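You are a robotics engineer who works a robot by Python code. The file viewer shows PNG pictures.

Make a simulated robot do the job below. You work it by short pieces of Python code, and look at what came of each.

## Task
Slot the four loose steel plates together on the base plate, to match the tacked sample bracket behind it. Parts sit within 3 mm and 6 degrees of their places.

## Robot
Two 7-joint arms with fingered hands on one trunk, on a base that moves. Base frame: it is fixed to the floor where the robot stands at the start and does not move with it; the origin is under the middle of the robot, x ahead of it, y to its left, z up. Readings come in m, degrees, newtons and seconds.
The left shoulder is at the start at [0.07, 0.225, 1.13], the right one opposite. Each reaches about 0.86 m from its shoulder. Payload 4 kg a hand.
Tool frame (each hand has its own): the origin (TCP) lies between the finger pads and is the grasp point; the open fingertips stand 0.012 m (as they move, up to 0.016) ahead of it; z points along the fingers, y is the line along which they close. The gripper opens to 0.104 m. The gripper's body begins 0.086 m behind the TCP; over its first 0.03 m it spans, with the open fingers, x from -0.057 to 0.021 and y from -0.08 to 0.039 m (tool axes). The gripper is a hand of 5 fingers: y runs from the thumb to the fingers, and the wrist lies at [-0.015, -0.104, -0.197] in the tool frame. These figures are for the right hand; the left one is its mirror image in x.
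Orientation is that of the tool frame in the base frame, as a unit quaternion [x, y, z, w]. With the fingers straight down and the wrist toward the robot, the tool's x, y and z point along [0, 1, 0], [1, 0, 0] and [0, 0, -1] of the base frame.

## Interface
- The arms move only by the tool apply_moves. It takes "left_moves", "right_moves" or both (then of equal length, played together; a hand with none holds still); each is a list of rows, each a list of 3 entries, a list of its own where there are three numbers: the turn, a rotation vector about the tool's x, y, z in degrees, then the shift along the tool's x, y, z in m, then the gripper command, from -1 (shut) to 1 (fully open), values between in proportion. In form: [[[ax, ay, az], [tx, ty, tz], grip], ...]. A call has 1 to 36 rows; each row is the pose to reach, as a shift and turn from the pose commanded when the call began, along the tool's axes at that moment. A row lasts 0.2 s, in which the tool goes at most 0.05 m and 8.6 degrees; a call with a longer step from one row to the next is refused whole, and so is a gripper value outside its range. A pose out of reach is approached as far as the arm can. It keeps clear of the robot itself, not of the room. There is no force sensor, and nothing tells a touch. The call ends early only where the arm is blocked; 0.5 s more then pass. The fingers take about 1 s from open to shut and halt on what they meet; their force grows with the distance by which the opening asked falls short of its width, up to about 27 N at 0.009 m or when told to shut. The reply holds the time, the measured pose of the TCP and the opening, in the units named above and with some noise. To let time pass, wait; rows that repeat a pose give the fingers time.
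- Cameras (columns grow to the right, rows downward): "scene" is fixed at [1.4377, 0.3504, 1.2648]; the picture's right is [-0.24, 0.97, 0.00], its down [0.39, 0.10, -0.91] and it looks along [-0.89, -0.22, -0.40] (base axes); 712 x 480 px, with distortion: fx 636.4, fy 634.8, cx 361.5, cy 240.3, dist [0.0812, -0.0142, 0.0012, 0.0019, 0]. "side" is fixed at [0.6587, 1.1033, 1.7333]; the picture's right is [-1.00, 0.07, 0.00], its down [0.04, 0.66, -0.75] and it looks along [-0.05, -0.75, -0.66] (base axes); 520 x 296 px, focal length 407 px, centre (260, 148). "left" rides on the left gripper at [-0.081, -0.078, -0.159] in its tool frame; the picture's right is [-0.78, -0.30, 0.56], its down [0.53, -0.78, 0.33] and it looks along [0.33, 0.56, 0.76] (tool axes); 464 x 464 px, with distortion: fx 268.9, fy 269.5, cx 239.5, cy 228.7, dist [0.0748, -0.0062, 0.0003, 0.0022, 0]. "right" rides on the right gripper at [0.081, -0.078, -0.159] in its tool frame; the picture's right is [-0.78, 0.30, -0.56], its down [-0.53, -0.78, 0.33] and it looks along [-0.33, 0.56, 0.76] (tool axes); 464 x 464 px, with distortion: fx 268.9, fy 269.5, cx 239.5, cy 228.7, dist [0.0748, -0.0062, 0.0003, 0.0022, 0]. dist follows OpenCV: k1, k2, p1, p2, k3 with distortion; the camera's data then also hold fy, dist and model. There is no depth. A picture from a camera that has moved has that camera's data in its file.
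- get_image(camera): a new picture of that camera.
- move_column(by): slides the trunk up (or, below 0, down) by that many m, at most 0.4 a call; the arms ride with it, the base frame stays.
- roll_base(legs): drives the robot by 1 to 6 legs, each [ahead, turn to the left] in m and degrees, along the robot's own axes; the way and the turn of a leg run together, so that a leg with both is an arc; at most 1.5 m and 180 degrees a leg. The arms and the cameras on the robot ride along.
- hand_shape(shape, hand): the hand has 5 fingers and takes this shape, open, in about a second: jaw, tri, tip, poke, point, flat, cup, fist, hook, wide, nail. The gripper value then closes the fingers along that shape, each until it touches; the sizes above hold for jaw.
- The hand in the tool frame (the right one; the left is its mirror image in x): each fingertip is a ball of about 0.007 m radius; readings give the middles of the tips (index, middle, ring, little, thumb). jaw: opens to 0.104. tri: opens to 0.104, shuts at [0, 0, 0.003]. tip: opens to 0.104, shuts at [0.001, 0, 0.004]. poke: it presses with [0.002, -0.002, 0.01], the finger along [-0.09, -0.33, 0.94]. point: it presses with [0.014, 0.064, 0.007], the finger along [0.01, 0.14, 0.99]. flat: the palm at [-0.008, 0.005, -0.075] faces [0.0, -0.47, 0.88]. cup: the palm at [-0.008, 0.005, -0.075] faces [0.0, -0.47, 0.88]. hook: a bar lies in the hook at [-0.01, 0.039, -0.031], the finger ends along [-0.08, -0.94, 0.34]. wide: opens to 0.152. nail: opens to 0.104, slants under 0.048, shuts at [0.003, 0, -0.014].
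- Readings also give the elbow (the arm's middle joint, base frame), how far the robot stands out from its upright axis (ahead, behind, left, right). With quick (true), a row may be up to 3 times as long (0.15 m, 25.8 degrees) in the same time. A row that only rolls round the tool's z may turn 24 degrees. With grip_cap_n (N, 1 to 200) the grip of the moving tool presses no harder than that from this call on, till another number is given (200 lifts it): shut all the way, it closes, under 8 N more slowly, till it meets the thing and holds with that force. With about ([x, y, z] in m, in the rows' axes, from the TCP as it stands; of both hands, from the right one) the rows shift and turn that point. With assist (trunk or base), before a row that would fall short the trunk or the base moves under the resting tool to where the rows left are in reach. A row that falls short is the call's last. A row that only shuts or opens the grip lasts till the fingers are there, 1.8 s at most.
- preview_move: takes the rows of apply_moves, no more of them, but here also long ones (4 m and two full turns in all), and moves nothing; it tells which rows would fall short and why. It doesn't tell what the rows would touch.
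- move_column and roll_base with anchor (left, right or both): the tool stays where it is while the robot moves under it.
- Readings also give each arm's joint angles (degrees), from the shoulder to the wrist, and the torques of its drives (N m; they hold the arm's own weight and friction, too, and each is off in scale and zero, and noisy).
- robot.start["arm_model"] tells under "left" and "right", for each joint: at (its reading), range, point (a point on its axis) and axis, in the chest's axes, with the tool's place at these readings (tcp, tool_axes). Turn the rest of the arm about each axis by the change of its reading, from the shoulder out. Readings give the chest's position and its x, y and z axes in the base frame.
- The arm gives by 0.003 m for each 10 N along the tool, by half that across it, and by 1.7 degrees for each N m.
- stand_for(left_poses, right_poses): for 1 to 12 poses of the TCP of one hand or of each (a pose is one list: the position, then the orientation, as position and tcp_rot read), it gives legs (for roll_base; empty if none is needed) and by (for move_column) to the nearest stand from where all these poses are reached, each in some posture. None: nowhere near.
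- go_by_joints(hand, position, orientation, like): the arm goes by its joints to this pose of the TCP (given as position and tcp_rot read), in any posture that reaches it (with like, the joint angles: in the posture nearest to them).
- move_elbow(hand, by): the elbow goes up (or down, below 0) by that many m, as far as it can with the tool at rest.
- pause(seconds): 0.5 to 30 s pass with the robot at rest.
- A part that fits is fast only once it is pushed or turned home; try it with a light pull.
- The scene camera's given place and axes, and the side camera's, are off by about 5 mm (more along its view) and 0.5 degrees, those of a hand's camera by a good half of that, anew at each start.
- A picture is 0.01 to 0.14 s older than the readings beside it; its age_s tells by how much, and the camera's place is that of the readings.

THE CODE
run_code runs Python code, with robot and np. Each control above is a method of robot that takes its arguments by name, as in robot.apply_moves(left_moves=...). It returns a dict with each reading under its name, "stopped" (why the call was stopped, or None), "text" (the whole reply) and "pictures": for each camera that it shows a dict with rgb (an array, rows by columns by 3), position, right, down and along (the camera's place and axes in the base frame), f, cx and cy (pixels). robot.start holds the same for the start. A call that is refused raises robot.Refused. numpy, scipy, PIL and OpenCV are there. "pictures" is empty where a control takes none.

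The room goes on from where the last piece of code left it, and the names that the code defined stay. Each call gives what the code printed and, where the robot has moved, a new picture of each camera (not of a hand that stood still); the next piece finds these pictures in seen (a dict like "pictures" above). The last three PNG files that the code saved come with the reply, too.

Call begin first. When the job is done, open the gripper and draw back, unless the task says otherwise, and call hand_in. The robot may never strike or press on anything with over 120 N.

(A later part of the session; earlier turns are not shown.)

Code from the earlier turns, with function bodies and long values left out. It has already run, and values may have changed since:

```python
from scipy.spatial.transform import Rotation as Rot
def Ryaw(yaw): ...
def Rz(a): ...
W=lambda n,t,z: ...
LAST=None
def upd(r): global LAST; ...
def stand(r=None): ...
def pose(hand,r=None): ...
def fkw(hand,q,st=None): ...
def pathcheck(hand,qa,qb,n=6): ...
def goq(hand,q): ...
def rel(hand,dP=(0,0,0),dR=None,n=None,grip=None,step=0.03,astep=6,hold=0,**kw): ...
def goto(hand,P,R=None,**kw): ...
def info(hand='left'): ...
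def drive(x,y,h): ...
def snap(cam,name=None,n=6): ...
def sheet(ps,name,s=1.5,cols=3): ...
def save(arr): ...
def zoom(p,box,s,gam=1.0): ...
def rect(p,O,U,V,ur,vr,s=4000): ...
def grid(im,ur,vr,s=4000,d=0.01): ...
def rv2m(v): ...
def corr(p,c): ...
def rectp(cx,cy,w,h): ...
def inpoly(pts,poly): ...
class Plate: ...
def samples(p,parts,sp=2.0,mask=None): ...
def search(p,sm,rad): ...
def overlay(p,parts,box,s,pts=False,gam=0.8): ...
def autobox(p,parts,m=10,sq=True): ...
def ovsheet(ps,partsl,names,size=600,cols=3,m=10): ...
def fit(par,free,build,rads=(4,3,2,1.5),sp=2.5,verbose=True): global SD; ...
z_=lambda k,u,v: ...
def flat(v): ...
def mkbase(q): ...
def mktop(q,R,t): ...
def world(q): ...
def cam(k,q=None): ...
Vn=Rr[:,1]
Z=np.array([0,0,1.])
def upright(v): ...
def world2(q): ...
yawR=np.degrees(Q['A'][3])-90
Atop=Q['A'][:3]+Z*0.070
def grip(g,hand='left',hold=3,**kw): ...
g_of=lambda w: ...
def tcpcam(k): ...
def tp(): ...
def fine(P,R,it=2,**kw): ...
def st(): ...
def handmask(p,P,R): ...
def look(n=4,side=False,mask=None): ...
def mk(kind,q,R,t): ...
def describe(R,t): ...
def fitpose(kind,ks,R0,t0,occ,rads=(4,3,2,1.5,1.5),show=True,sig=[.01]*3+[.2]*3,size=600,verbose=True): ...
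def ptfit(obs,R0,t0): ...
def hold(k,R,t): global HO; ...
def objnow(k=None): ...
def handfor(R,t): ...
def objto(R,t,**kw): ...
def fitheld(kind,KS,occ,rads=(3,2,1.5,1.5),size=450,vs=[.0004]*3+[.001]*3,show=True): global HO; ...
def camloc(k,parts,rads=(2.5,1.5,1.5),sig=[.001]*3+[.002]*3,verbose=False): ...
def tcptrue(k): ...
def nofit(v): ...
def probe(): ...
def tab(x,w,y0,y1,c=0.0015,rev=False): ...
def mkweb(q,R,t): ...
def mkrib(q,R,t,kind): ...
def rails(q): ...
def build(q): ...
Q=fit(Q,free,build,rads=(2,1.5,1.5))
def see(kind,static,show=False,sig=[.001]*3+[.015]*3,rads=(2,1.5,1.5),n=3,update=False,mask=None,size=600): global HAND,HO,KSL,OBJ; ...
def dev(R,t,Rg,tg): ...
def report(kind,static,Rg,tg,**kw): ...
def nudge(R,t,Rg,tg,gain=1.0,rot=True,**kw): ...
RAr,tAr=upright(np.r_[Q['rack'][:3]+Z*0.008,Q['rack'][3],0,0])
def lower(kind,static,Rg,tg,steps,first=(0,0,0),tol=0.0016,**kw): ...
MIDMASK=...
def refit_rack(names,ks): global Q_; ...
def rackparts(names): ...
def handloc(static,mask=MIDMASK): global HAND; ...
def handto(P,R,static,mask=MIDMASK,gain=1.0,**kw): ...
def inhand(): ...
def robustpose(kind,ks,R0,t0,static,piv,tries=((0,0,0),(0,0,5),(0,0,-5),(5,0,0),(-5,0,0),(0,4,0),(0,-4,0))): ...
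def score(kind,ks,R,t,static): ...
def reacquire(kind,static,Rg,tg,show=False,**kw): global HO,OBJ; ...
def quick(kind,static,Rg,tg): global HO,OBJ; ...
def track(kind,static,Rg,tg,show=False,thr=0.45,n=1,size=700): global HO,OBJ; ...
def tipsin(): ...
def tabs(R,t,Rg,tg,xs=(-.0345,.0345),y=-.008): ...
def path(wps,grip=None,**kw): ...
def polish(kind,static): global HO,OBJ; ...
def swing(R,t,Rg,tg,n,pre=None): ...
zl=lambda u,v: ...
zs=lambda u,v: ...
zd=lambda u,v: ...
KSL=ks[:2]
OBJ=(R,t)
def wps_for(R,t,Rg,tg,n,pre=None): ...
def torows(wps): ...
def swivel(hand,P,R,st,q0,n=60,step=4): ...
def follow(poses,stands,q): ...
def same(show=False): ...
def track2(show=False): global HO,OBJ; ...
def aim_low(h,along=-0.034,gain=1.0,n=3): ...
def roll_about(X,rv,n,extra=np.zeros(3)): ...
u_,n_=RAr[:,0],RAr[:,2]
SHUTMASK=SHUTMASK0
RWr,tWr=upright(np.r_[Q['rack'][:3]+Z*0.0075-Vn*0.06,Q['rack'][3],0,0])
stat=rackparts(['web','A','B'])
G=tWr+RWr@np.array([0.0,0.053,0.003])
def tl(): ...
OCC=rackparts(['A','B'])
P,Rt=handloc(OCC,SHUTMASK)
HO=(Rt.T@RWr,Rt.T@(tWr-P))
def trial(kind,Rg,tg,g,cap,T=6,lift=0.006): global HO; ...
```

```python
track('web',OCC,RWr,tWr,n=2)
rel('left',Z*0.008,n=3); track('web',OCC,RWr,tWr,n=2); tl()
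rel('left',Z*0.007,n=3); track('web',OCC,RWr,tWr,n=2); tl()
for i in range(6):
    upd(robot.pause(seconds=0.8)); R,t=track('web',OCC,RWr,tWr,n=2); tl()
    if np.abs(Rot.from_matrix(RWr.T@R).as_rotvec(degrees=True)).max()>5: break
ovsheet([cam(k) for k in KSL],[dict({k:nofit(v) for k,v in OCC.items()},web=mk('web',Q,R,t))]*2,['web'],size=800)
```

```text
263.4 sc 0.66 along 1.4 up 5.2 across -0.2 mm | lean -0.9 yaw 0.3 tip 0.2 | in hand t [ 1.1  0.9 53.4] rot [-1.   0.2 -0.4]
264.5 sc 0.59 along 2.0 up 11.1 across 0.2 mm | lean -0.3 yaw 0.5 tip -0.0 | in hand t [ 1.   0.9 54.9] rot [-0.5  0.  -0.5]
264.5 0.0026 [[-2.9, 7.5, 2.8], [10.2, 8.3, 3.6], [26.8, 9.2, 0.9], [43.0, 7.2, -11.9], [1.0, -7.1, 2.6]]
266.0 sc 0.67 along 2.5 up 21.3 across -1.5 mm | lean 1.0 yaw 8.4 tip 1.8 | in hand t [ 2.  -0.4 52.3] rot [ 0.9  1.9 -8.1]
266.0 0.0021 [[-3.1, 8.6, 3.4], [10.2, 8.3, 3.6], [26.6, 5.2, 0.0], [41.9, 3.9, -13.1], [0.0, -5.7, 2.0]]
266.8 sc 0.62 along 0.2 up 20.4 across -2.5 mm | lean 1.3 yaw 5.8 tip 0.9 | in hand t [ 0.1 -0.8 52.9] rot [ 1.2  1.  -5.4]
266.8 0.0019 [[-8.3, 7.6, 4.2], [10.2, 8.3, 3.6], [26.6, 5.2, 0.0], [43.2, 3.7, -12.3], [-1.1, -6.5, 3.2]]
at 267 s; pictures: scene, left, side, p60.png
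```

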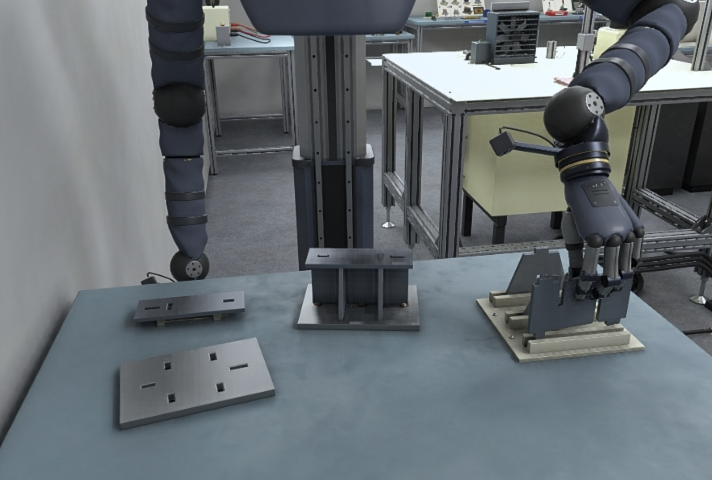

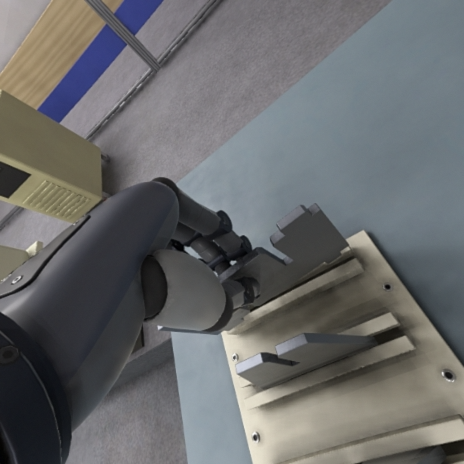

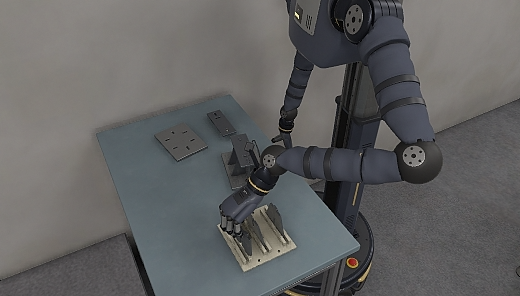

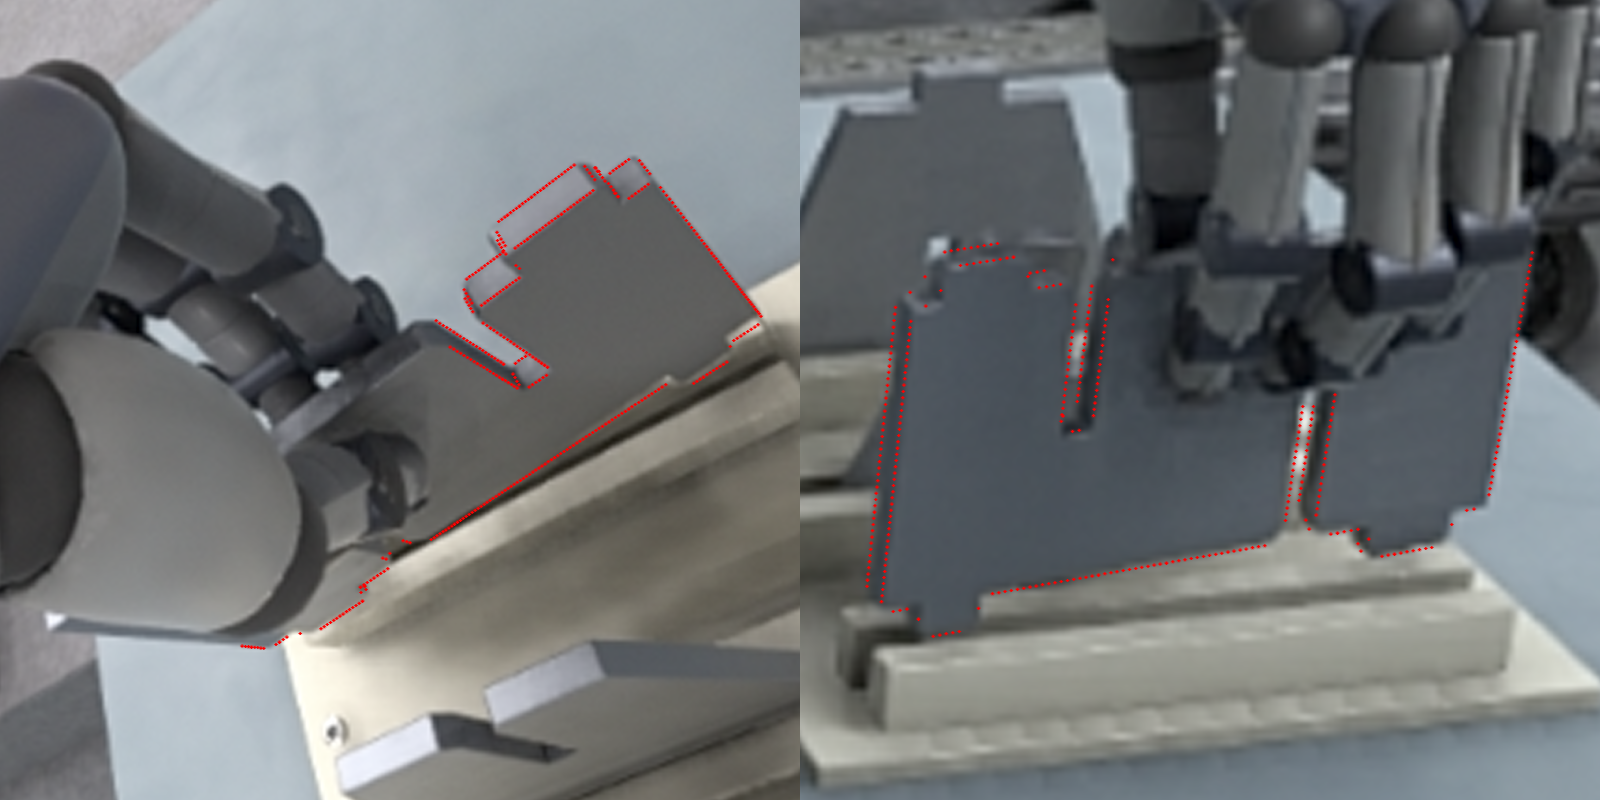

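```python
def watch(kind,Rg,tg,N,dt=0.6,lim=16):
    for i in range(N):
        upd(robot.pause(seconds=dt)); R,t=track(kind,OCC,Rg,tg,n=1); print('      ',LAST['left_grip_width'],(np.array(LAST['left_fingertips'])[:,:2]*1000).round(1).tolist())
        if np.abs(Rot.from_matrix(Rg.T@R).as_rotvec(degrees=True)).max()>lim: return False
    return True
if watch('web',RWr,tWr,5):
    grip(-1,hold=0,grip_cap_n=10); print('cap 10'); watch('web',RWr,tWr,8)
```

```text
267.4 sc 0.66 along 2.0 up 20.8 across -2.2 mm | lean 1.7 yaw 9.8 tip 2.1 | in hand t [ 1.8 -0.6 52.5] rot [ 1.5  2.2 -9.4]
       0.0019 [[-6.6, 9.6], [10.2, 8.3], [26.8, 5.1], [41.8, 4.2], [-1.2, -5.5]]
268.0 sc 0.64 along 1.8 up 20.9 across -2.2 mm | lean 0.9 yaw 6.7 tip 1.0 | in hand t [ 1.7 -0.5 52.4] rot [ 0.8  1.1 -6.3]
       0.0023 [[-7.4, 9.2], [13.0, 7.5], [27.6, 5.8], [43.4, 4.9], [1.1, -6.8]]
268.6 sc 0.66 along 2.6 up 20.7 across -2.4 mm | lean 1.6 yaw 7.5 tip 1.2 | in hand t [ 2.4 -0.8 52.6] rot [ 1.4  1.3 -7.2]
       0.0022 [[-5.0, 9.8], [13.0, 7.5], [27.6, 5.8], [42.0, 4.7], [1.0, -6.3]]
269.2 sc 0.67 along 5.5 up 20.7 across -4.8 mm | lean 5.4 yaw 10.6 tip 3.0 | in hand t [ 5.3 -3.2 52.6] rot [  5.2   3.1 -10.3]
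       0.0017 [[-7.4, 10.8], [11.8, 8.4], [27.6, 5.8], [42.0, 4.7], [2.4, -4.7]]
269.8 sc 0.61 along 3.7 up 20.2 across -4.0 mm | lean 3.7 yaw 5.3 tip 2.1 | in hand t [ 3.5 -2.4 53. ] rot [ 3.5  2.2 -5. ]
       0.0013 [[-11.5, 9.0], [11.8, 8.4], [28.3, 6.9], [42.2, 6.1], [1.8, -7.5]]
cap 10
271.1 sc 0.65 along 4.5 up 19.3 across -3.7 mm | lean 2.5 yaw 5.8 tip 2.5 | in hand t [ 4.3 -2.  54. ] rot [ 2.4  2.6 -5.5]
       0.002 [[-6.5, 9.6], [11.6, 8.8], [27.6, 6.3], [41.7, 7.5], [0.9, -8.8]]
271.7 sc 0.64 along 4.1 up 18.9 across -3.5 mm | lean 2.0 yaw 5.3 tip 2.0 | in hand t [ 4.  -1.8 54.4] rot [ 1.9  2.1 -5. ]
       0.0019 [[-6.5, 9.6], [10.9, 8.1], [27.6, 6.3], [42.1, 7.8], [0.9, -8.8]]
272.3 sc 0.63 along 3.9 up 18.7 across -3.4 mm | lean 2.1 yaw 5.7 tip 2.0 | in hand t [ 3.7 -1.7 54.6] rot [ 1.9  2.1 -5.3]
       0.0013 [[-6.5, 9.6], [10.9, 8.1], [27.6, 6.3], [42.5, 9.6], [0.9, -8.8]]
272.9 sc 0.64 along 3.1 up 18.4 across -3.2 mm | lean 2.0 yaw 5.9 tip 1.3 | in hand t [ 2.9 -1.6 55. ] rot [ 1.8  1.3 -5.6]
       0.0012 [[-6.5, 9.6], [10.9, 8.1], [27.6, 6.3], [42.5, 9.6], [0.1, -8.0]]
273.5 sc 0.64 along 3.1 up 18.3 across -3.2 mm | lean 2.0 yaw 5.9 tip 1.2 | in hand t [ 2.9 -1.6 55. ] rot [ 1.8  1.3 -5.6]
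       0.0012 [[-6.5, 9.6], [10.9, 8.1], [27.6, 6.3], [42.5, 9.6], [0.1, -8.0]]
274.1 sc 0.62 along 0.9 up 17.9 across -3.3 mm | lean 1.7 yaw 4.7 tip -0.6 | in hand t [ 0.7 -1.7 55.4] rot [ 1.5 -0.6 -4.4]
       0.0005 [[-7.1, 8.5], [10.7, 7.9], [26.8, 6.7], [42.5, 9.6], [0.1, -8.0]]
274.7 sc 0.61 along 0.8 up 17.9 across -3.3 mm | lean 1.6 yaw 4.7 tip -0.7 | in hand t [ 0.6 -1.6 55.4] rot [ 1.5 -0.7 -4.4]
       0.0005 [[-7.1, 8.5], [10.7, 7.9], [26.8, 6.7], [42.5, 9.6], [0.1, -8.0]]
275.3 sc 0.63 along 0.8 up 17.9 across -3.3 mm | lean 1.9 yaw 5.8 tip -0.3 | in hand t [ 0.6 -1.6 55.4] rot [ 1.8 -0.2 -5.5]
       0.0 [[-7.1, 8.5], [10.7, 7.9], [26.8, 6.7], [42.5, 9.6], [-1.5, -7.9]]
at 275 s; pictures: scene, side
```

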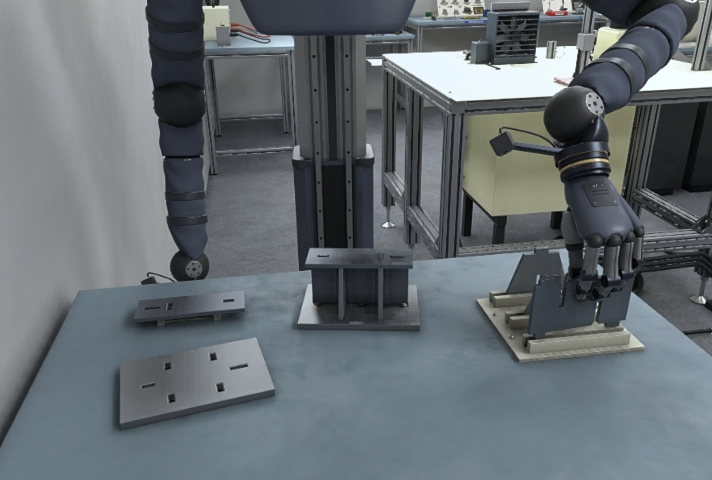

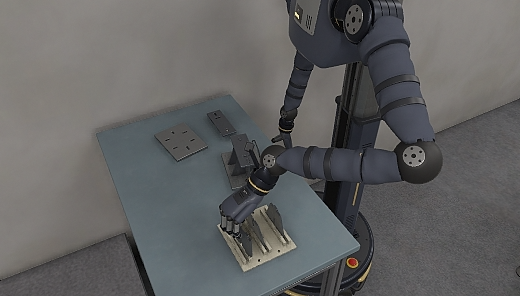

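```python
WX=(-.054,.052)
def wt(Rg,tg,xs): print('      tabs',(tabs(*OBJ,Rg,tg,xs)*1000).round(1).tolist())
grip(-1,hold=0,grip_cap_n=13); rel('left',Z*0.003,n=1); track('web',OCC,RWr,tWr)
nudge(*OBJ,RWr,tWr+Z*0.020,n=3); track('web',OCC,RWr,tWr); wt(RWr,tWr,WX)
for i in range(5):
    tb=tabs(*OBJ,RWr,tWr,WX)
    if np.abs(tb[:,2]).max()<0.001: break
    nudge(*OBJ,RWr,tWr+Z*0.0195,n=2,gain=0.7); track('web',OCC,RWr,tWr); wt(RWr,tWr,WX)
```

```text
276.6 sc 0.62 along 1.3 up 19.9 across -2.2 mm | lean 2.4 yaw 7.9 tip -0.2 | in hand t [ 1.1 -2.  55.6] rot [ 2.2 -0.1 -7.6]
277.5 sc 0.62 along -1.3 up 21.9 across -1.0 mm | lean -0.8 yaw -2.5 tip -1.2 | in hand t [-0.4 -1.6 55.2] rot [ 1.1 -1.3 -5.1]
      tabs [[-55.4, 23.1, -3.3], [50.5, 20.8, 1.4]]
278.2 sc 0.55 along -1.5 up 19.5 across 0.8 mm | lean -1.0 yaw -1.2 tip -0.6 | in hand t [-0.6 -1.2 55.6] rot [ 0.7 -1.6 -4.8]
      tabs [[-55.5, 20.1, -0.2], [50.4, 18.9, 2.0]]
278.8 sc 0.57 along -0.1 up 19.1 across 0.6 mm | lean -0.2 yaw -0.7 tip 0.1 | in hand t [-0.4 -1.2 55.8] rot [ 0.9 -1.4 -4.8]
      tabs [[-54.1, 19.0, -0.0], [51.9, 19.2, 1.3]]
279.3 sc 0.55 along 0.0 up 18.8 across 0.4 mm | lean 0.5 yaw -0.4 tip 0.0 | in hand t [-0.6 -1.7 55.9] rot [ 1.5 -1.6 -4.5]
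      tabs [[-54.0, 18.8, -0.1], [52.0, 18.8, 0.7]]
at 279 s; pictures: scene, left, side
```

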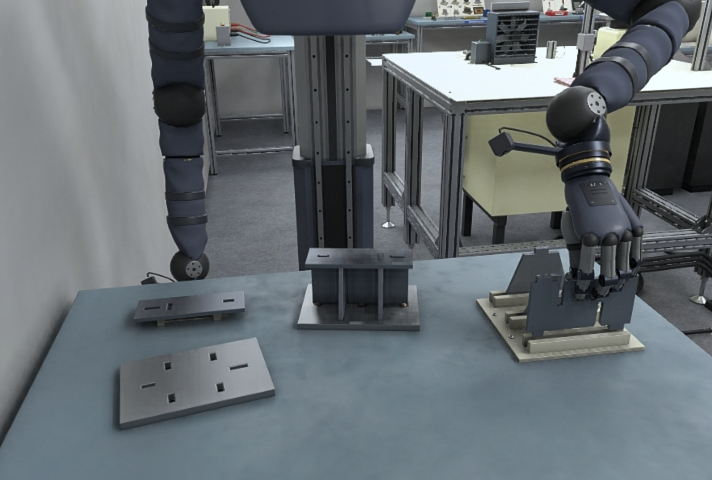

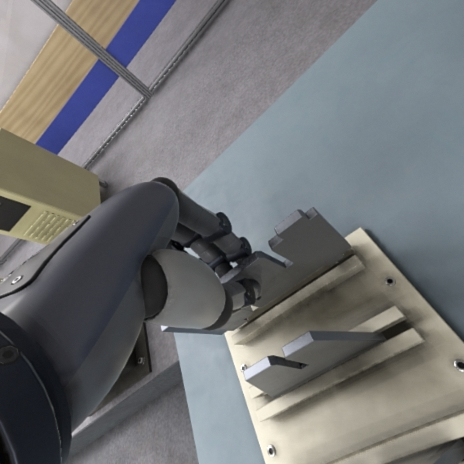

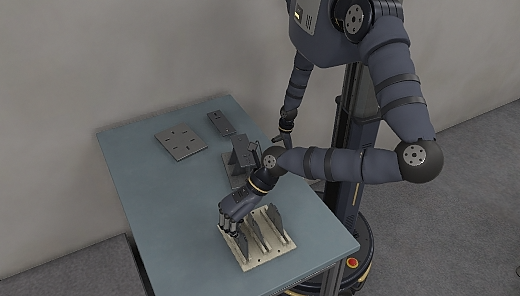

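```python
watch('web',RWr,tWr,10,dt=1.2)
```

```text
280.5 sc 0.56 along 0.5 up 19.1 across 0.6 mm | lean 0.3 yaw -0.7 tip 0.1 | in hand t [-0.5 -1.6 55.8] rot [ 1.3 -1.5 -4.2]
       0.0 [[-6.6, 7.8], [10.7, 7.9], [26.7, 5.9], [42.5, 9.6], [-1.0, -8.4]]
281.7 sc 0.50 along 0.4 up 18.6 across -0.2 mm | lean 1.5 yaw -1.3 tip 0.1 | in hand t [-0.6 -2.4 56.3] rot [ 2.5 -1.6 -3.6]
       0.0 [[-6.6, 7.8], [10.7, 7.9], [26.7, 5.9], [42.5, 9.6], [-1.0, -8.4]]
282.9 sc 0.56 along 0.5 up 19.1 across 0.6 mm | lean 0.3 yaw -0.7 tip 0.1 | in hand t [-0.5 -1.6 55.8] rot [ 1.3 -1.5 -4.2]
       0.0 [[-6.6, 7.8], [10.7, 7.9], [26.7, 5.9], [42.5, 9.6], [-1.0, -8.4]]
284.1 sc 0.53 along -0.4 up 19.1 across 0.4 mm | lean 0.4 yaw -2.8 tip -1.0 | in hand t [-1.3 -1.7 55.8] rot [ 1.4 -2.7 -2.1]
       0.0 [[-6.6, 7.8], [10.7, 7.9], [27.1, 7.1], [42.5, 9.6], [-0.3, -7.8]]
285.3 sc 0.57 along 0.6 up 18.8 across 0.5 mm | lean -0.0 yaw -0.6 tip 0.1 | in hand t [-0.4 -1.7 56.1] rot [ 1.  -1.6 -4.3]
       0.0 [[-6.6, 7.8], [11.2, 7.6], [27.1, 5.8], [42.5, 9.6], [-0.3, -7.8]]
286.5 sc 0.57 along 0.6 up 18.9 across 0.6 mm | lean -0.1 yaw -0.6 tip 0.1 | in hand t [-0.4 -1.6 56.1] rot [ 1.  -1.6 -4.3]
       0.0 [[-6.6, 7.8], [11.2, 7.6], [27.1, 5.8], [42.5, 9.6], [-0.3, -7.8]]
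287.7 sc 0.57 along 0.6 up 18.8 across 0.6 mm | lean -0.1 yaw -0.6 tip 0.0 | in hand t [-0.4 -1.6 56.1] rot [ 1.  -1.6 -4.3]
       0.0 [[-6.6, 7.8], [11.2, 7.6], [27.1, 5.8], [42.5, 9.6], [-0.3, -7.8]]
288.9 sc 0.56 along 0.6 up 18.9 across 0.5 mm | lean -0.0 yaw -0.6 tip 0.1 | in hand t [-0.4 -1.7 56.1] rot [ 1.  -1.5 -4.3]
       0.0 [[-6.6, 7.8], [11.2, 7.6], [27.1, 5.8], [42.5, 9.6], [-0.3, -7.8]]
290.1 sc 0.57 along 0.6 up 18.9 across 0.6 mm | lean -0.1 yaw -0.6 tip 0.1 | in hand t [-0.4 -1.6 56.1] rot [ 1.  -1.6 -4.3]
       0.0 [[-6.6, 7.8], [11.2, 7.6], [27.1, 5.8], [42.5, 9.6], [-0.3, -7.8]]
291.3 sc 0.57 along 0.6 up 18.8 across 0.6 mm | lean -0.0 yaw -0.6 tip -0.0 | in hand t [-0.4 -1.6 56.1] rot [ 1.  -1.6 -4.3]
       0.0 [[-6.6, 7.8], [11.2, 7.6], [27.1, 5.8], [42.5, 9.6], [-0.3, -7.8]]
at 291 s; pictures: scene, side
```

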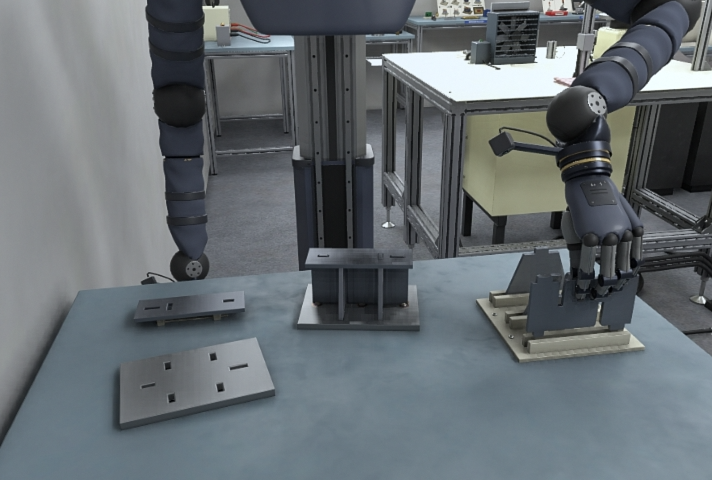

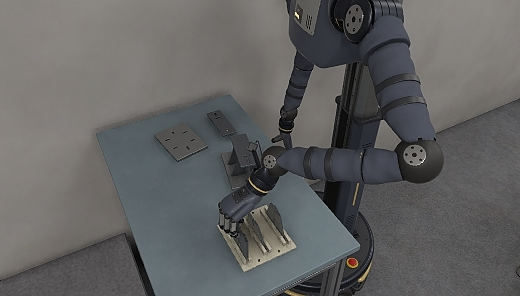

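```python
rel('left',-Z*0.006-n_*0.0005,n=3); R,t=track('web',OCC,RWr,tWr); wt(RWr,tWr,WX)
if (t-tWr)[2]<0.0145:
    rel('left',-Z*0.0075,n=3); R,t=track('web',OCC,RWr,tWr)
    rel('left',-Z*((t-tWr)[2]-0.0003),n=3); R,t=track('web',OCC,RWr,tWr); wt(RWr,tWr,WX)
    if (t-tWr)[2]<0.002:
        grip(g_of(0.012)); rel('left',n_*0.008,n=4); grip(g_of(0.022),hold=1); rel('left',Z*0.045,n=5)
        goto('left',Atop+Z*0.05+n_*0.02-u_*0.01,Ryaw(yawR),step=0.015); info()
        Q['web']=np.r_[tWr,Q['rack'][3],np.radians(6),0]
        ks=look(mask=MIDMASK); refit_rack(['web','A','B'],ks)
```

```text
292.1 sc 0.59 along 0.4 up 11.1 across -1.9 mm | lean 1.5 yaw -0.4 tip -0.5 | in hand t [-0.7 -2.6 58.9] rot [ 2.4 -2.  -4.5]
      tabs [[-53.7, 11.6, -2.5], [52.3, 10.7, -1.7]]
293.2 sc 0.66 along 0.9 up 4.5 across -0.2 mm | lean -0.2 yaw -0.3 tip -0.1 | in hand t [-0.4 -1.4 56.8] rot [ 0.8 -1.7 -4.7]
294.0 sc 0.65 along -0.2 up 1.0 across -0.2 mm | lean -0.7 yaw -0.2 tip -0.3 | in hand t [-0.5 -1.  56.8] rot [ 0.4 -1.9 -4.7]
      tabs [[-54.3, 1.3, -0.3], [51.7, 0.7, 0.1]]
left p [0.644  0.4153 0.9345] nt [0.758  0.1122] yaw 24.7 z [ 0.002 -0.008 -1.   ] q [9.6, 68.7, -47.9, 127.0, 13.2, -61.1, 74.4] elb [0.49 0.38 1.22] w 0.0204
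n 1953 wrms 0.25 inl 0.91
web along 0.8 up -0.8 across -0.2 mm | lean 3.6 yaw -0.0 tip 0.4
A along 1.4 up -0.7 across 0.3 mm | lean 6.5 yaw -0.3 tip 0.4
B along 0.2 up -0.7 across -0.7 mm | lean 0.6 yaw 0.3 tip 0.4
at 301 s; pictures: scene, left, side, p61.png
```

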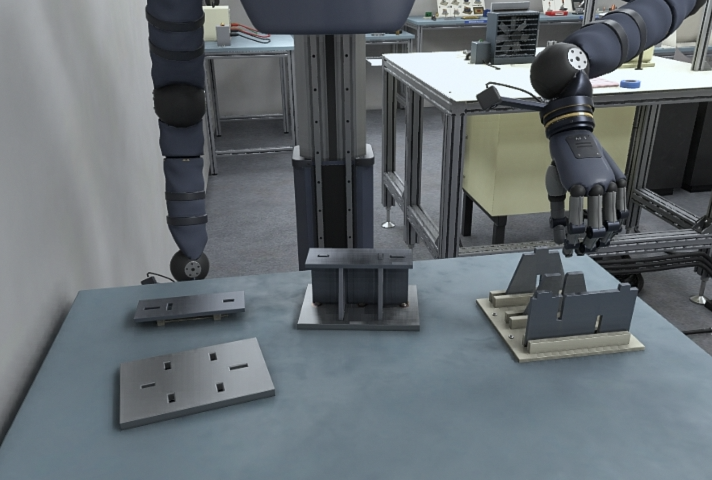

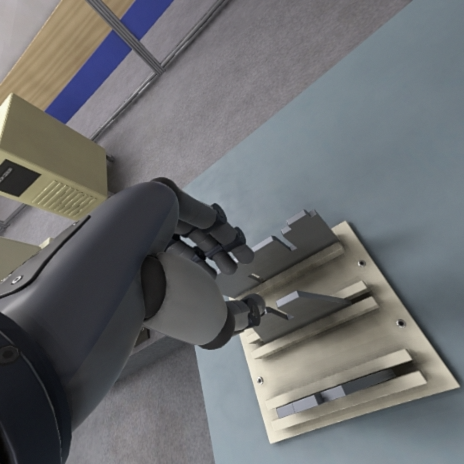

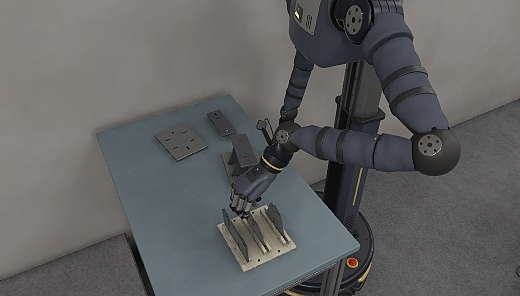

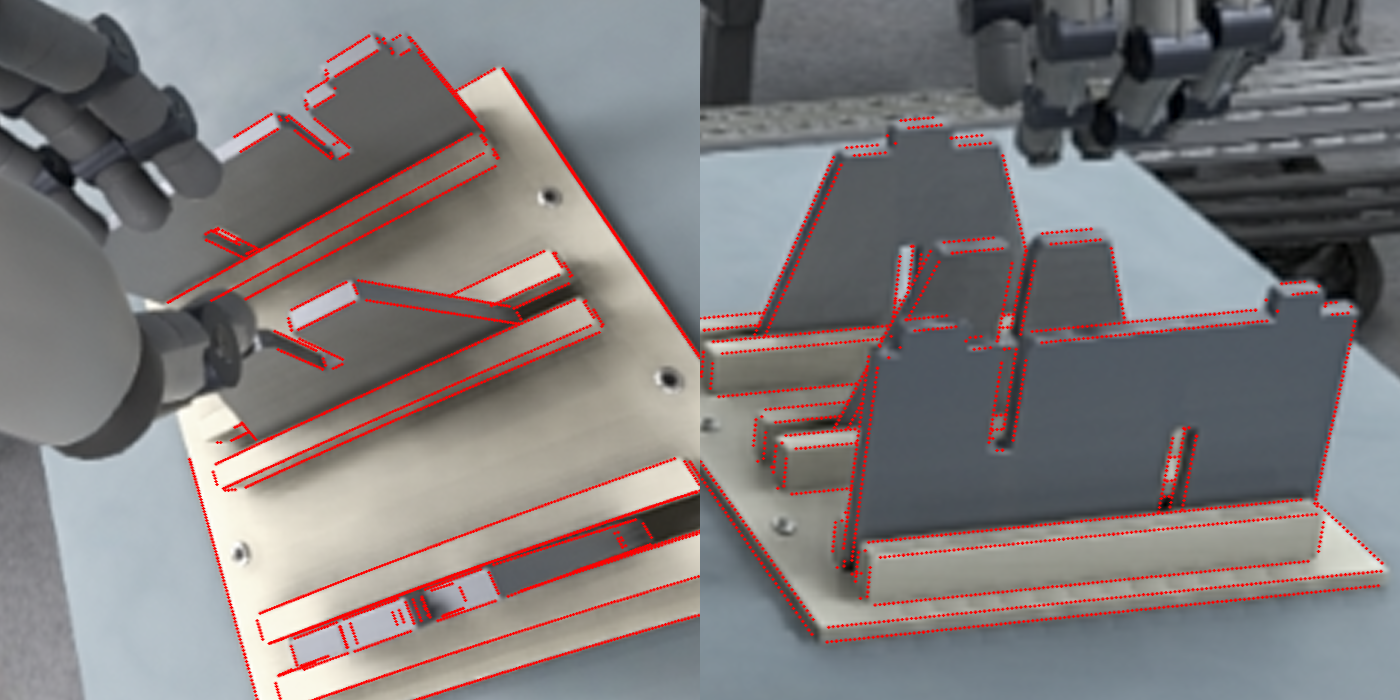

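```python
Rb,tb_=flat(Q['base']); yawB=np.degrees(Q['base'][3]); print(yawB)
def target(kind):
    u={'A':Q['bd'][5],'B':Q['bd'][4],'web':0}[kind]
    return upright(np.r_[tb_+Rb[:,0]*u,Q['base'][3]-(0 if kind=='web' else np.pi/2),0,0])
RgA,tgA=target('A')
def line(P0,y0,P1,y1,n): return [(P0+(P1-P0)*s,Ryaw(y0+(y1-y0)*s)) for s in np.arange(1,n+1)/n]
P0=Atop+Z*0.09; P1=tgA+Z*0.15
for dh in (0,-15,-30):
    st1=np.array(stand())+[0,0,dh,0]
    ps=line(P0,yawR,P0,yawR,3)+line(P0,yawR,P1,yawB-180,10)+line(P1,yawB-180,tgA+Z*0.05,yawB-180,3)+line(tgA+Z*0.05,yawB-180,tb_+Z*0.12,yawB-90,6)+line(tb_+Z*0.12,yawB-90,tb_+Z*0.055,yawB-90,2)
    o=follow(ps,[st1]*len(ps),np.array(LAST['left_joint angles'])); print(dh,[x[1] for x in o],max(x[2] for x in o),o[15][0],o[-1][0])
```

```text
123.6662360043947
0 [10, 10, 10, 10, 12, 14, 18, 22, 28, 35, 43, 36, 28, 28, 26, 25, 25, 23, 20, 15, 10, 3, 3, 2] 0.0 [ 46.   2. -76.  65.  55. -45. -17.] [ 36. -21. -71.  52.  -9. -82.  88.]
-15 [4, 4, 4, 3, 4, 6, 8, 12, 17, 23, 30, 39, 46, 45, 44, 43, 41, 38, 33, 28, 22, 15, 16, 15] 0.0 [ 38.  20. -67.  82.  46. -47.  -6.] [ 28.  -8. -55.  70. -18. -89.  85.]
-30 [3, 3, 3, 1, 0, 0, 2, 4, 8, 13, 19, 27, 35, 39, 44, 49, 44, 42, 40, 29, 18, 9, 14, 19] 0.0 [ 33.  39. -65.  95.  41. -43.  10.] [ 20.   5. -45.  85. -19. -96.  86.]
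at 301 s; pictures: none, as the robot has not moved
```

```python
RA,tA=upright(Q['A']); stat=rackparts(['web','A','B']); tAr=Q['rack'][:3]+Z*0.0073
G=tAr+u_*(0.0014-0.019)+Z*0.0505; Rh=Ryaw(yawR)
grip(g_of(0.018),grip_cap_n=11); handloc(stat)
handto(G+Z*0.04+n_*0.0085,Rh,stat,step=0.01); handto(G+Z*0.018+n_*0.0075,Rh,stat,step=0.006,gain=0.7); handto(G+n_*0.0055,Rh,stat,step=0.005,gain=0.7); tl()
p1=snap('left',n=3);p2=snap('scene',n=3)
save(np.hstack([zoom(p2,(490,200,630,340),6,0.8),zoom(p1,(160,200,328,368),5,0.8)]))
```

```text
hand err (tool axes) mm [ 0.2 -0.1  0.8] deg [0.1 0.  0.2]
hand err (tool axes) mm [ 0.2  0.8 -0. ] deg [ 0.1 -0.1 -0.3]
hand err (tool axes) mm [ 0.9  1.3 -0.3] deg [ 0.   0.  -0.2]
305.8 0.019 [[-5.7, 16.6, 4.7], [11.2, 16.2, 3.7], [27.7, 17.1, -0.1], [42.5, 19.0, -11.7], [0.1, -17.4, 2.9]]
at 306 s; pictures: scene, left, side, p62.png
```

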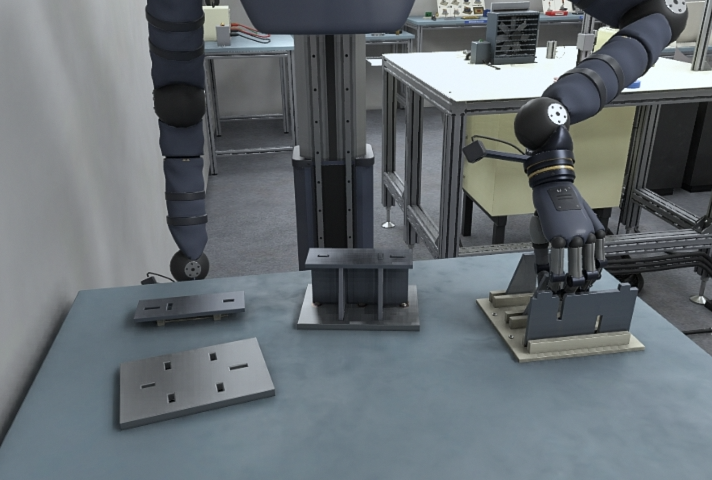

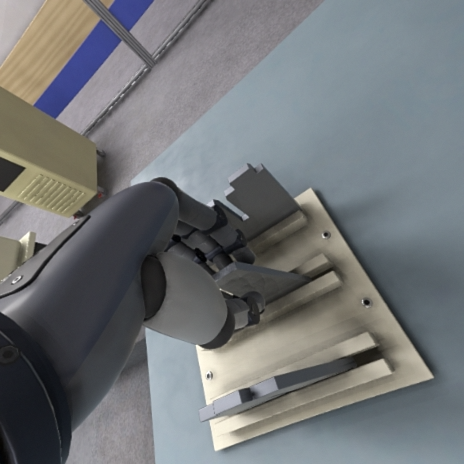

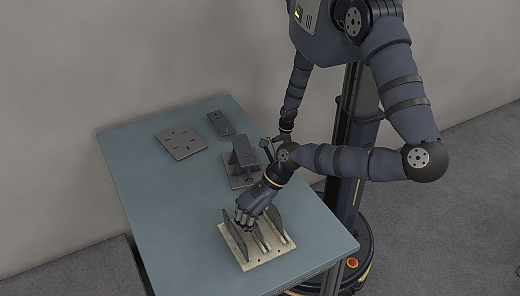

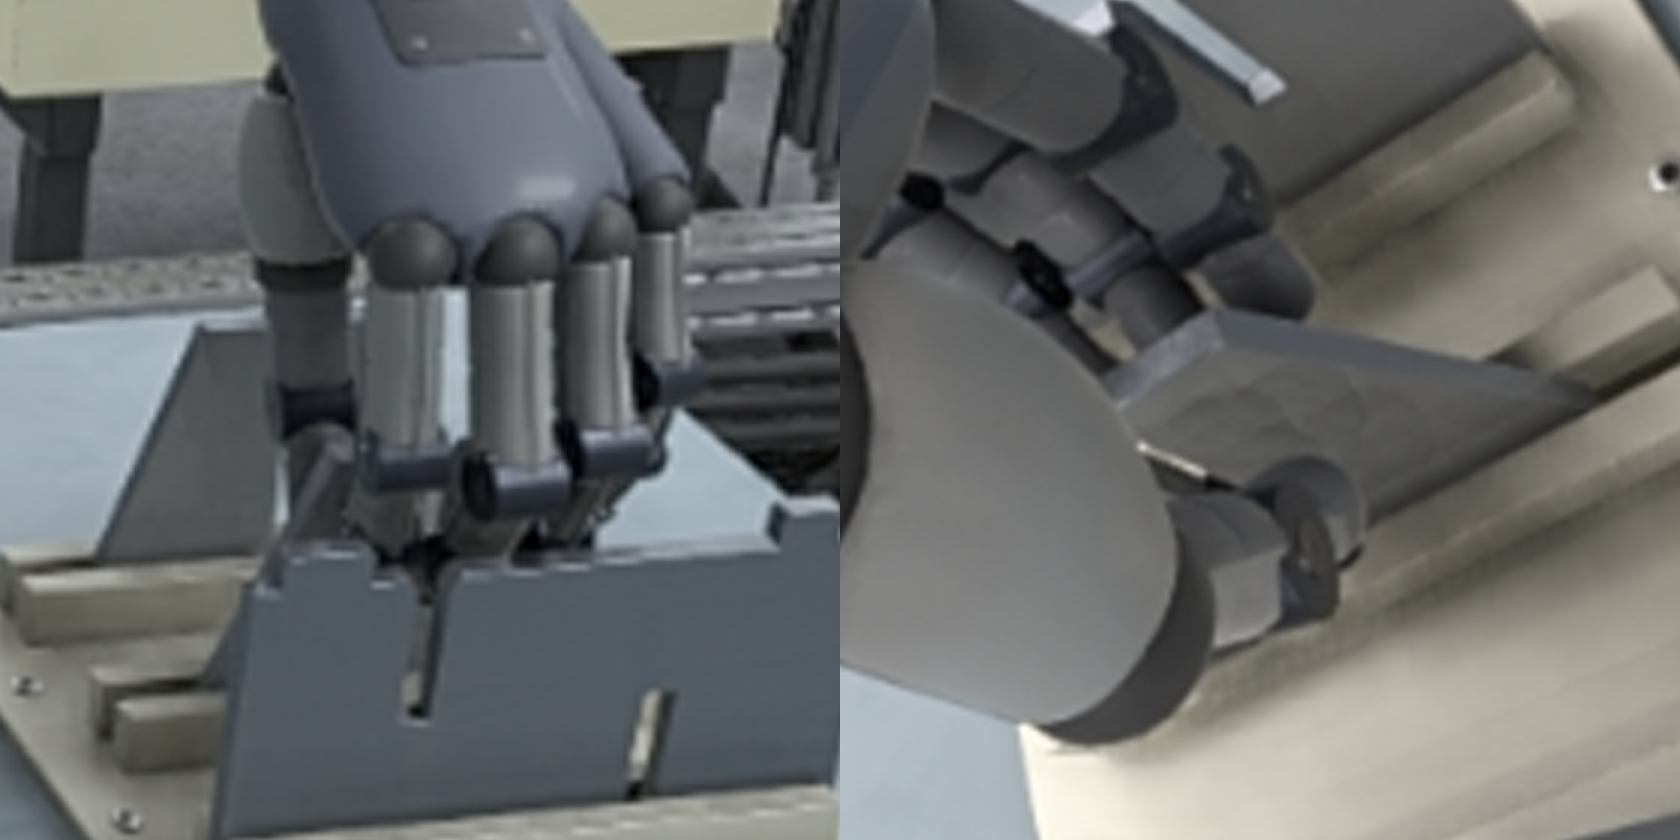

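```python
OCC=rackparts(['web','B'])
grip(g_of(0.011),hold=1); rel('left',-n_*0.0062-u_*0.001,n=4); tl()
grip(-1,hold=4,grip_cap_n=11); tl()
P,Rt=handloc(OCC,SHUTMASK); HO=(Rt.T@RAr,Rt.T@(tAr+u_*0.0014-P))
track('A',OCC,RAr,tAr,n=2); tipsin()
rel('left',Z*0.007,n=3); watch('A',RAr,tAr,5,dt=1.0); track('A',OCC,RAr,tAr,n=3,show=True); tipsin()
```

```text
308.6 0.0116 [[-5.3, 12.3, 3.9], [11.0, 12.8, 4.4], [28.5, 12.6, 0.0], [41.9, 16.5, -12.1], [0.4, -12.6, 3.5]]
310.1 0.0016 [[-5.7, 7.0, 3.6], [10.6, 7.2, 4.2], [27.0, 7.6, 0.5], [43.2, 5.9, -11.7], [0.1, -8.8, 3.0]]
310.1 sc 0.66 along 1.1 up -0.3 across -0.0 mm | lean -2.6 yaw 0.7 tip -0.4 | in hand t [18.6  0.7 50.5] rot [-2.7 -0.5 -1.1]
tips [[-24.8, 46.4, 8.0], [-8.5, 45.9, 8.5], [7.9, 49.7, 9.4], [24.0, 62.1, 8.6], [-18.7, 47.8, -7.7]] 0.0016
312.2 sc 0.61 along -0.2 up 7.2 across -1.3 mm | lean -2.1 yaw 2.4 tip -3.1 | in hand t [16.6 -0.8 51. ] rot [-2.1 -3.5 -2.6]
       0.0017 [[-6.4, 7.1], [10.7, 7.6], [27.0, 7.6], [43.8, 5.0], [0.1, -8.8]]
313.2 sc 0.61 along -0.3 up 7.3 across -1.3 mm | lean -1.8 yaw 2.4 tip -3.3 | in hand t [16.4 -0.8 51. ] rot [-1.8 -3.6 -2.6]
       0.0018 [[-5.6, 6.4], [10.7, 7.6], [27.4, 7.4], [42.4, 6.2], [0.1, -8.8]]
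314.2 sc 0.60 along -0.4 up 7.0 across -1.5 mm | lean -1.6 yaw 2.7 tip -3.6 | in hand t [16.3 -1.  51.3] rot [-1.6 -4.  -2.8]
       0.0018 [[-5.6, 6.4], [10.7, 7.6], [27.4, 7.4], [42.4, 6.2], [0.1, -8.8]]
315.2 sc 0.59 along -0.4 up 7.0 across -1.6 mm | lean -1.6 yaw 2.7 tip -3.7 | in hand t [16.3 -1.  51.3] rot [-1.6 -4.  -2.9]
       0.0018 [[-5.6, 6.4], [10.7, 7.6], [27.4, 7.4], [42.4, 6.2], [0.1, -8.8]]
316.2 sc 0.60 along -0.5 up 6.9 across -1.6 mm | lean -1.6 yaw 2.7 tip -3.7 | in hand t [16.2 -1.1 51.4] rot [-1.5 -4.1 -2.9]
       0.0018 [[-5.6, 6.4], [10.7, 7.6], [27.4, 7.4], [42.4, 6.2], [0.1, -8.8]]
316.2 sc 0.60 along -0.5 up 6.9 across -1.6 mm | lean -1.5 yaw 2.8 tip -3.7 | in hand t [16.2 -1.1 51.4] rot [-1.5 -4.1 -2.9]
tips [[-25.5, 45.3, 7.5], [-9.4, 46.7, 9.5], [7.1, 50.6, 10.3], [21.2, 64.2, 10.1], [-19.2, 47.3, -7.4]] 0.0018
at 316 s; pictures: scene, left, side, p63.png
```

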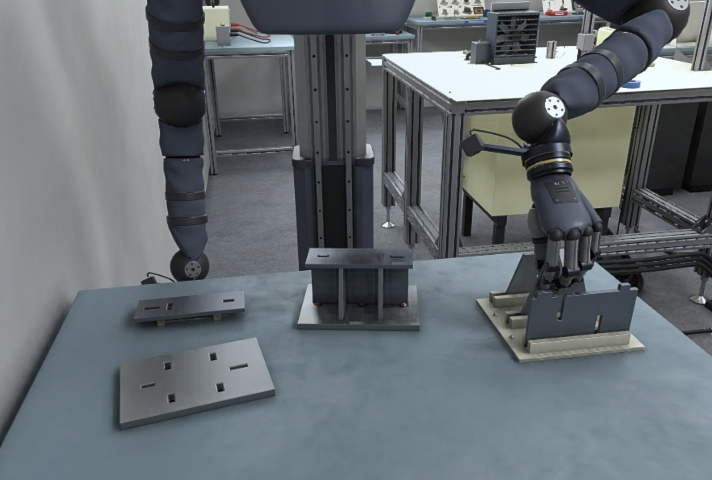

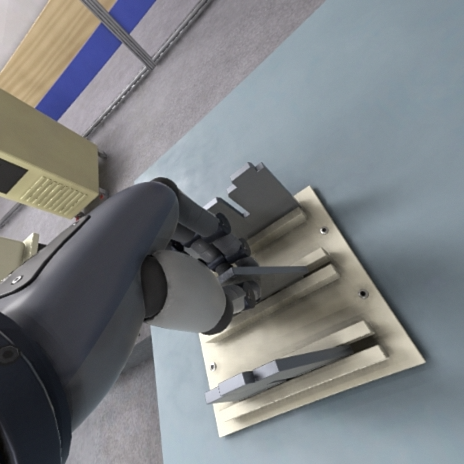

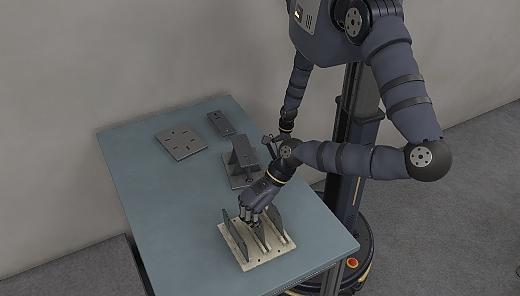

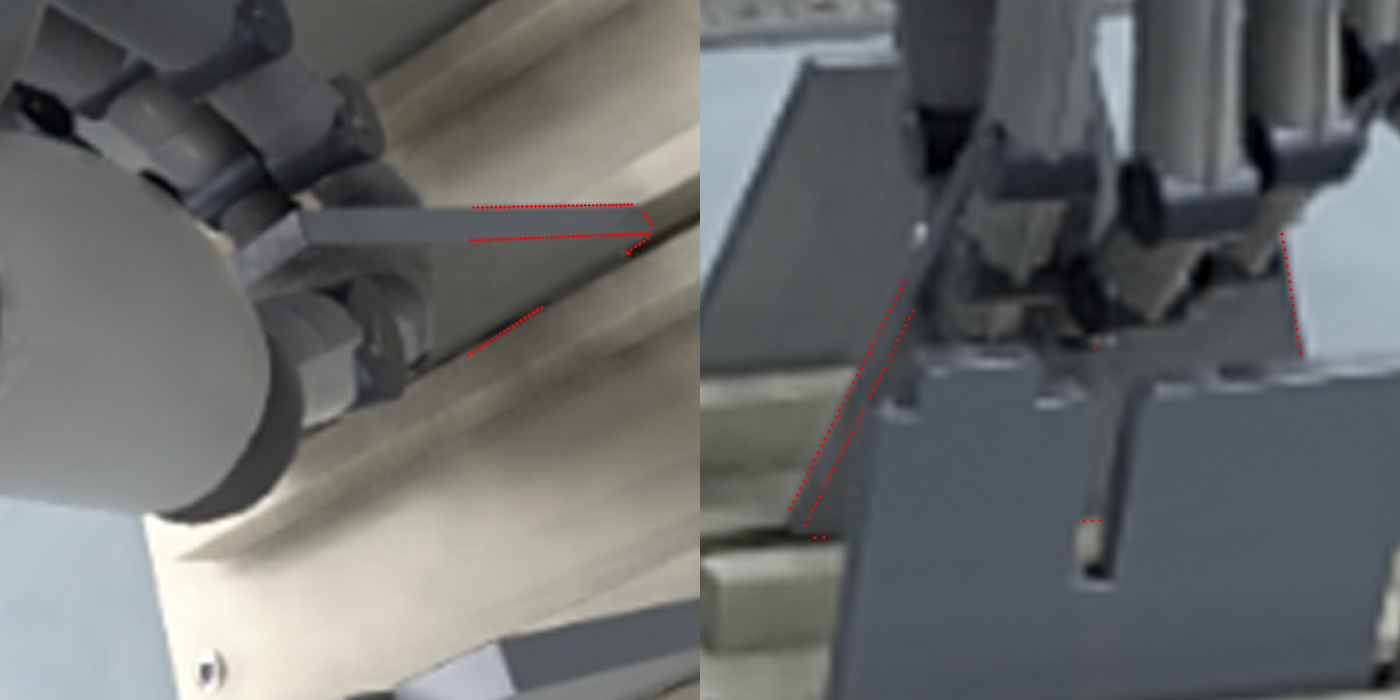

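```python
THUMBMASK=[(0,270),(60,228),(110,188),(165,172),(200,235),(214,262),(227,281),(247,277),(259,286),(258,303),(240,316),(230,326),(205,338),(140,335),(75,435),(70,464),(0,464)]
SHUTMASK=THUMBMASK
rel('left',Z*0.014,n=5,grip_cap_n=12); ok=watch('A',RAr,tAr,6,dt=1.0); track('A',OCC,RAr,tAr,n=3,show=True); tipsin()
```

```text
319.1 sc 0.58 along -1.7 up 21.0 across 0.5 mm | lean -5.2 yaw 4.9 tip -4.3 | in hand t [14.8  1.5 50.7] rot [-5.2 -4.7 -4.9]
       0.0017 [[-5.9, 7.9], [11.1, 7.6], [27.7, 6.2], [40.9, 4.6], [0.1, -8.8]]
320.1 sc 0.57 along -1.8 up 21.0 across 0.4 mm | lean -5.3 yaw 5.0 tip -4.5 | in hand t [14.8  1.4 50.7] rot [-5.2 -4.9 -5. ]
       0.0017 [[-5.9, 7.9], [11.1, 7.6], [27.2, 6.7], [42.1, 4.6], [0.1, -8.8]]
321.1 sc 0.57 along -1.8 up 20.9 across 0.1 mm | lean -4.6 yaw 4.5 tip -4.8 | in hand t [14.7  1.1 50.8] rot [-4.5 -5.1 -4.5]
       0.0017 [[-5.9, 7.9], [11.1, 7.6], [27.2, 6.7], [42.1, 4.6], [0.1, -8.8]]
322.1 sc 0.56 along -1.8 up 20.8 across 0.0 mm | lean -4.5 yaw 4.5 tip -4.8 | in hand t [14.7  1.1 50.9] rot [-4.5 -5.1 -4.5]
       0.0017 [[-5.9, 7.9], [11.1, 7.6], [27.2, 6.7], [42.1, 4.6], [0.1, -8.8]]
323.1 sc 0.56 along -1.8 up 20.8 across 0.0 mm | lean -4.5 yaw 4.5 tip -4.8 | in hand t [14.7  1.1 50.9] rot [-4.4 -5.2 -4.5]
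       0.0017 [[-5.9, 7.9], [11.1, 7.6], [27.2, 6.7], [42.1, 4.6], [0.1, -8.8]]
324.1 sc 0.56 along -1.8 up 20.8 across -0.0 mm | lean -4.5 yaw 4.5 tip -4.8 | in hand t [14.7  1.  50.9] rot [-4.4 -5.2 -4.5]
       0.0017 [[-5.9, 7.9], [11.1, 7.6], [27.2, 6.7], [42.1, 4.6], [0.1, -8.8]]
324.1 sc 0.57 along -1.8 up 20.9 across 0.0 mm | lean -4.5 yaw 4.5 tip -4.8 | in hand t [14.7  1.1 50.8] rot [-4.5 -5.2 -4.5]
tips [[-25.3, 44.3, 8.6], [-8.4, 45.5, 9.7], [7.3, 50.8, 10.4], [21.0, 66.4, 10.6], [-18.2, 47.0, -7.4]] 0.0017
at 324 s; pictures: scene, left, side, p64.png
```

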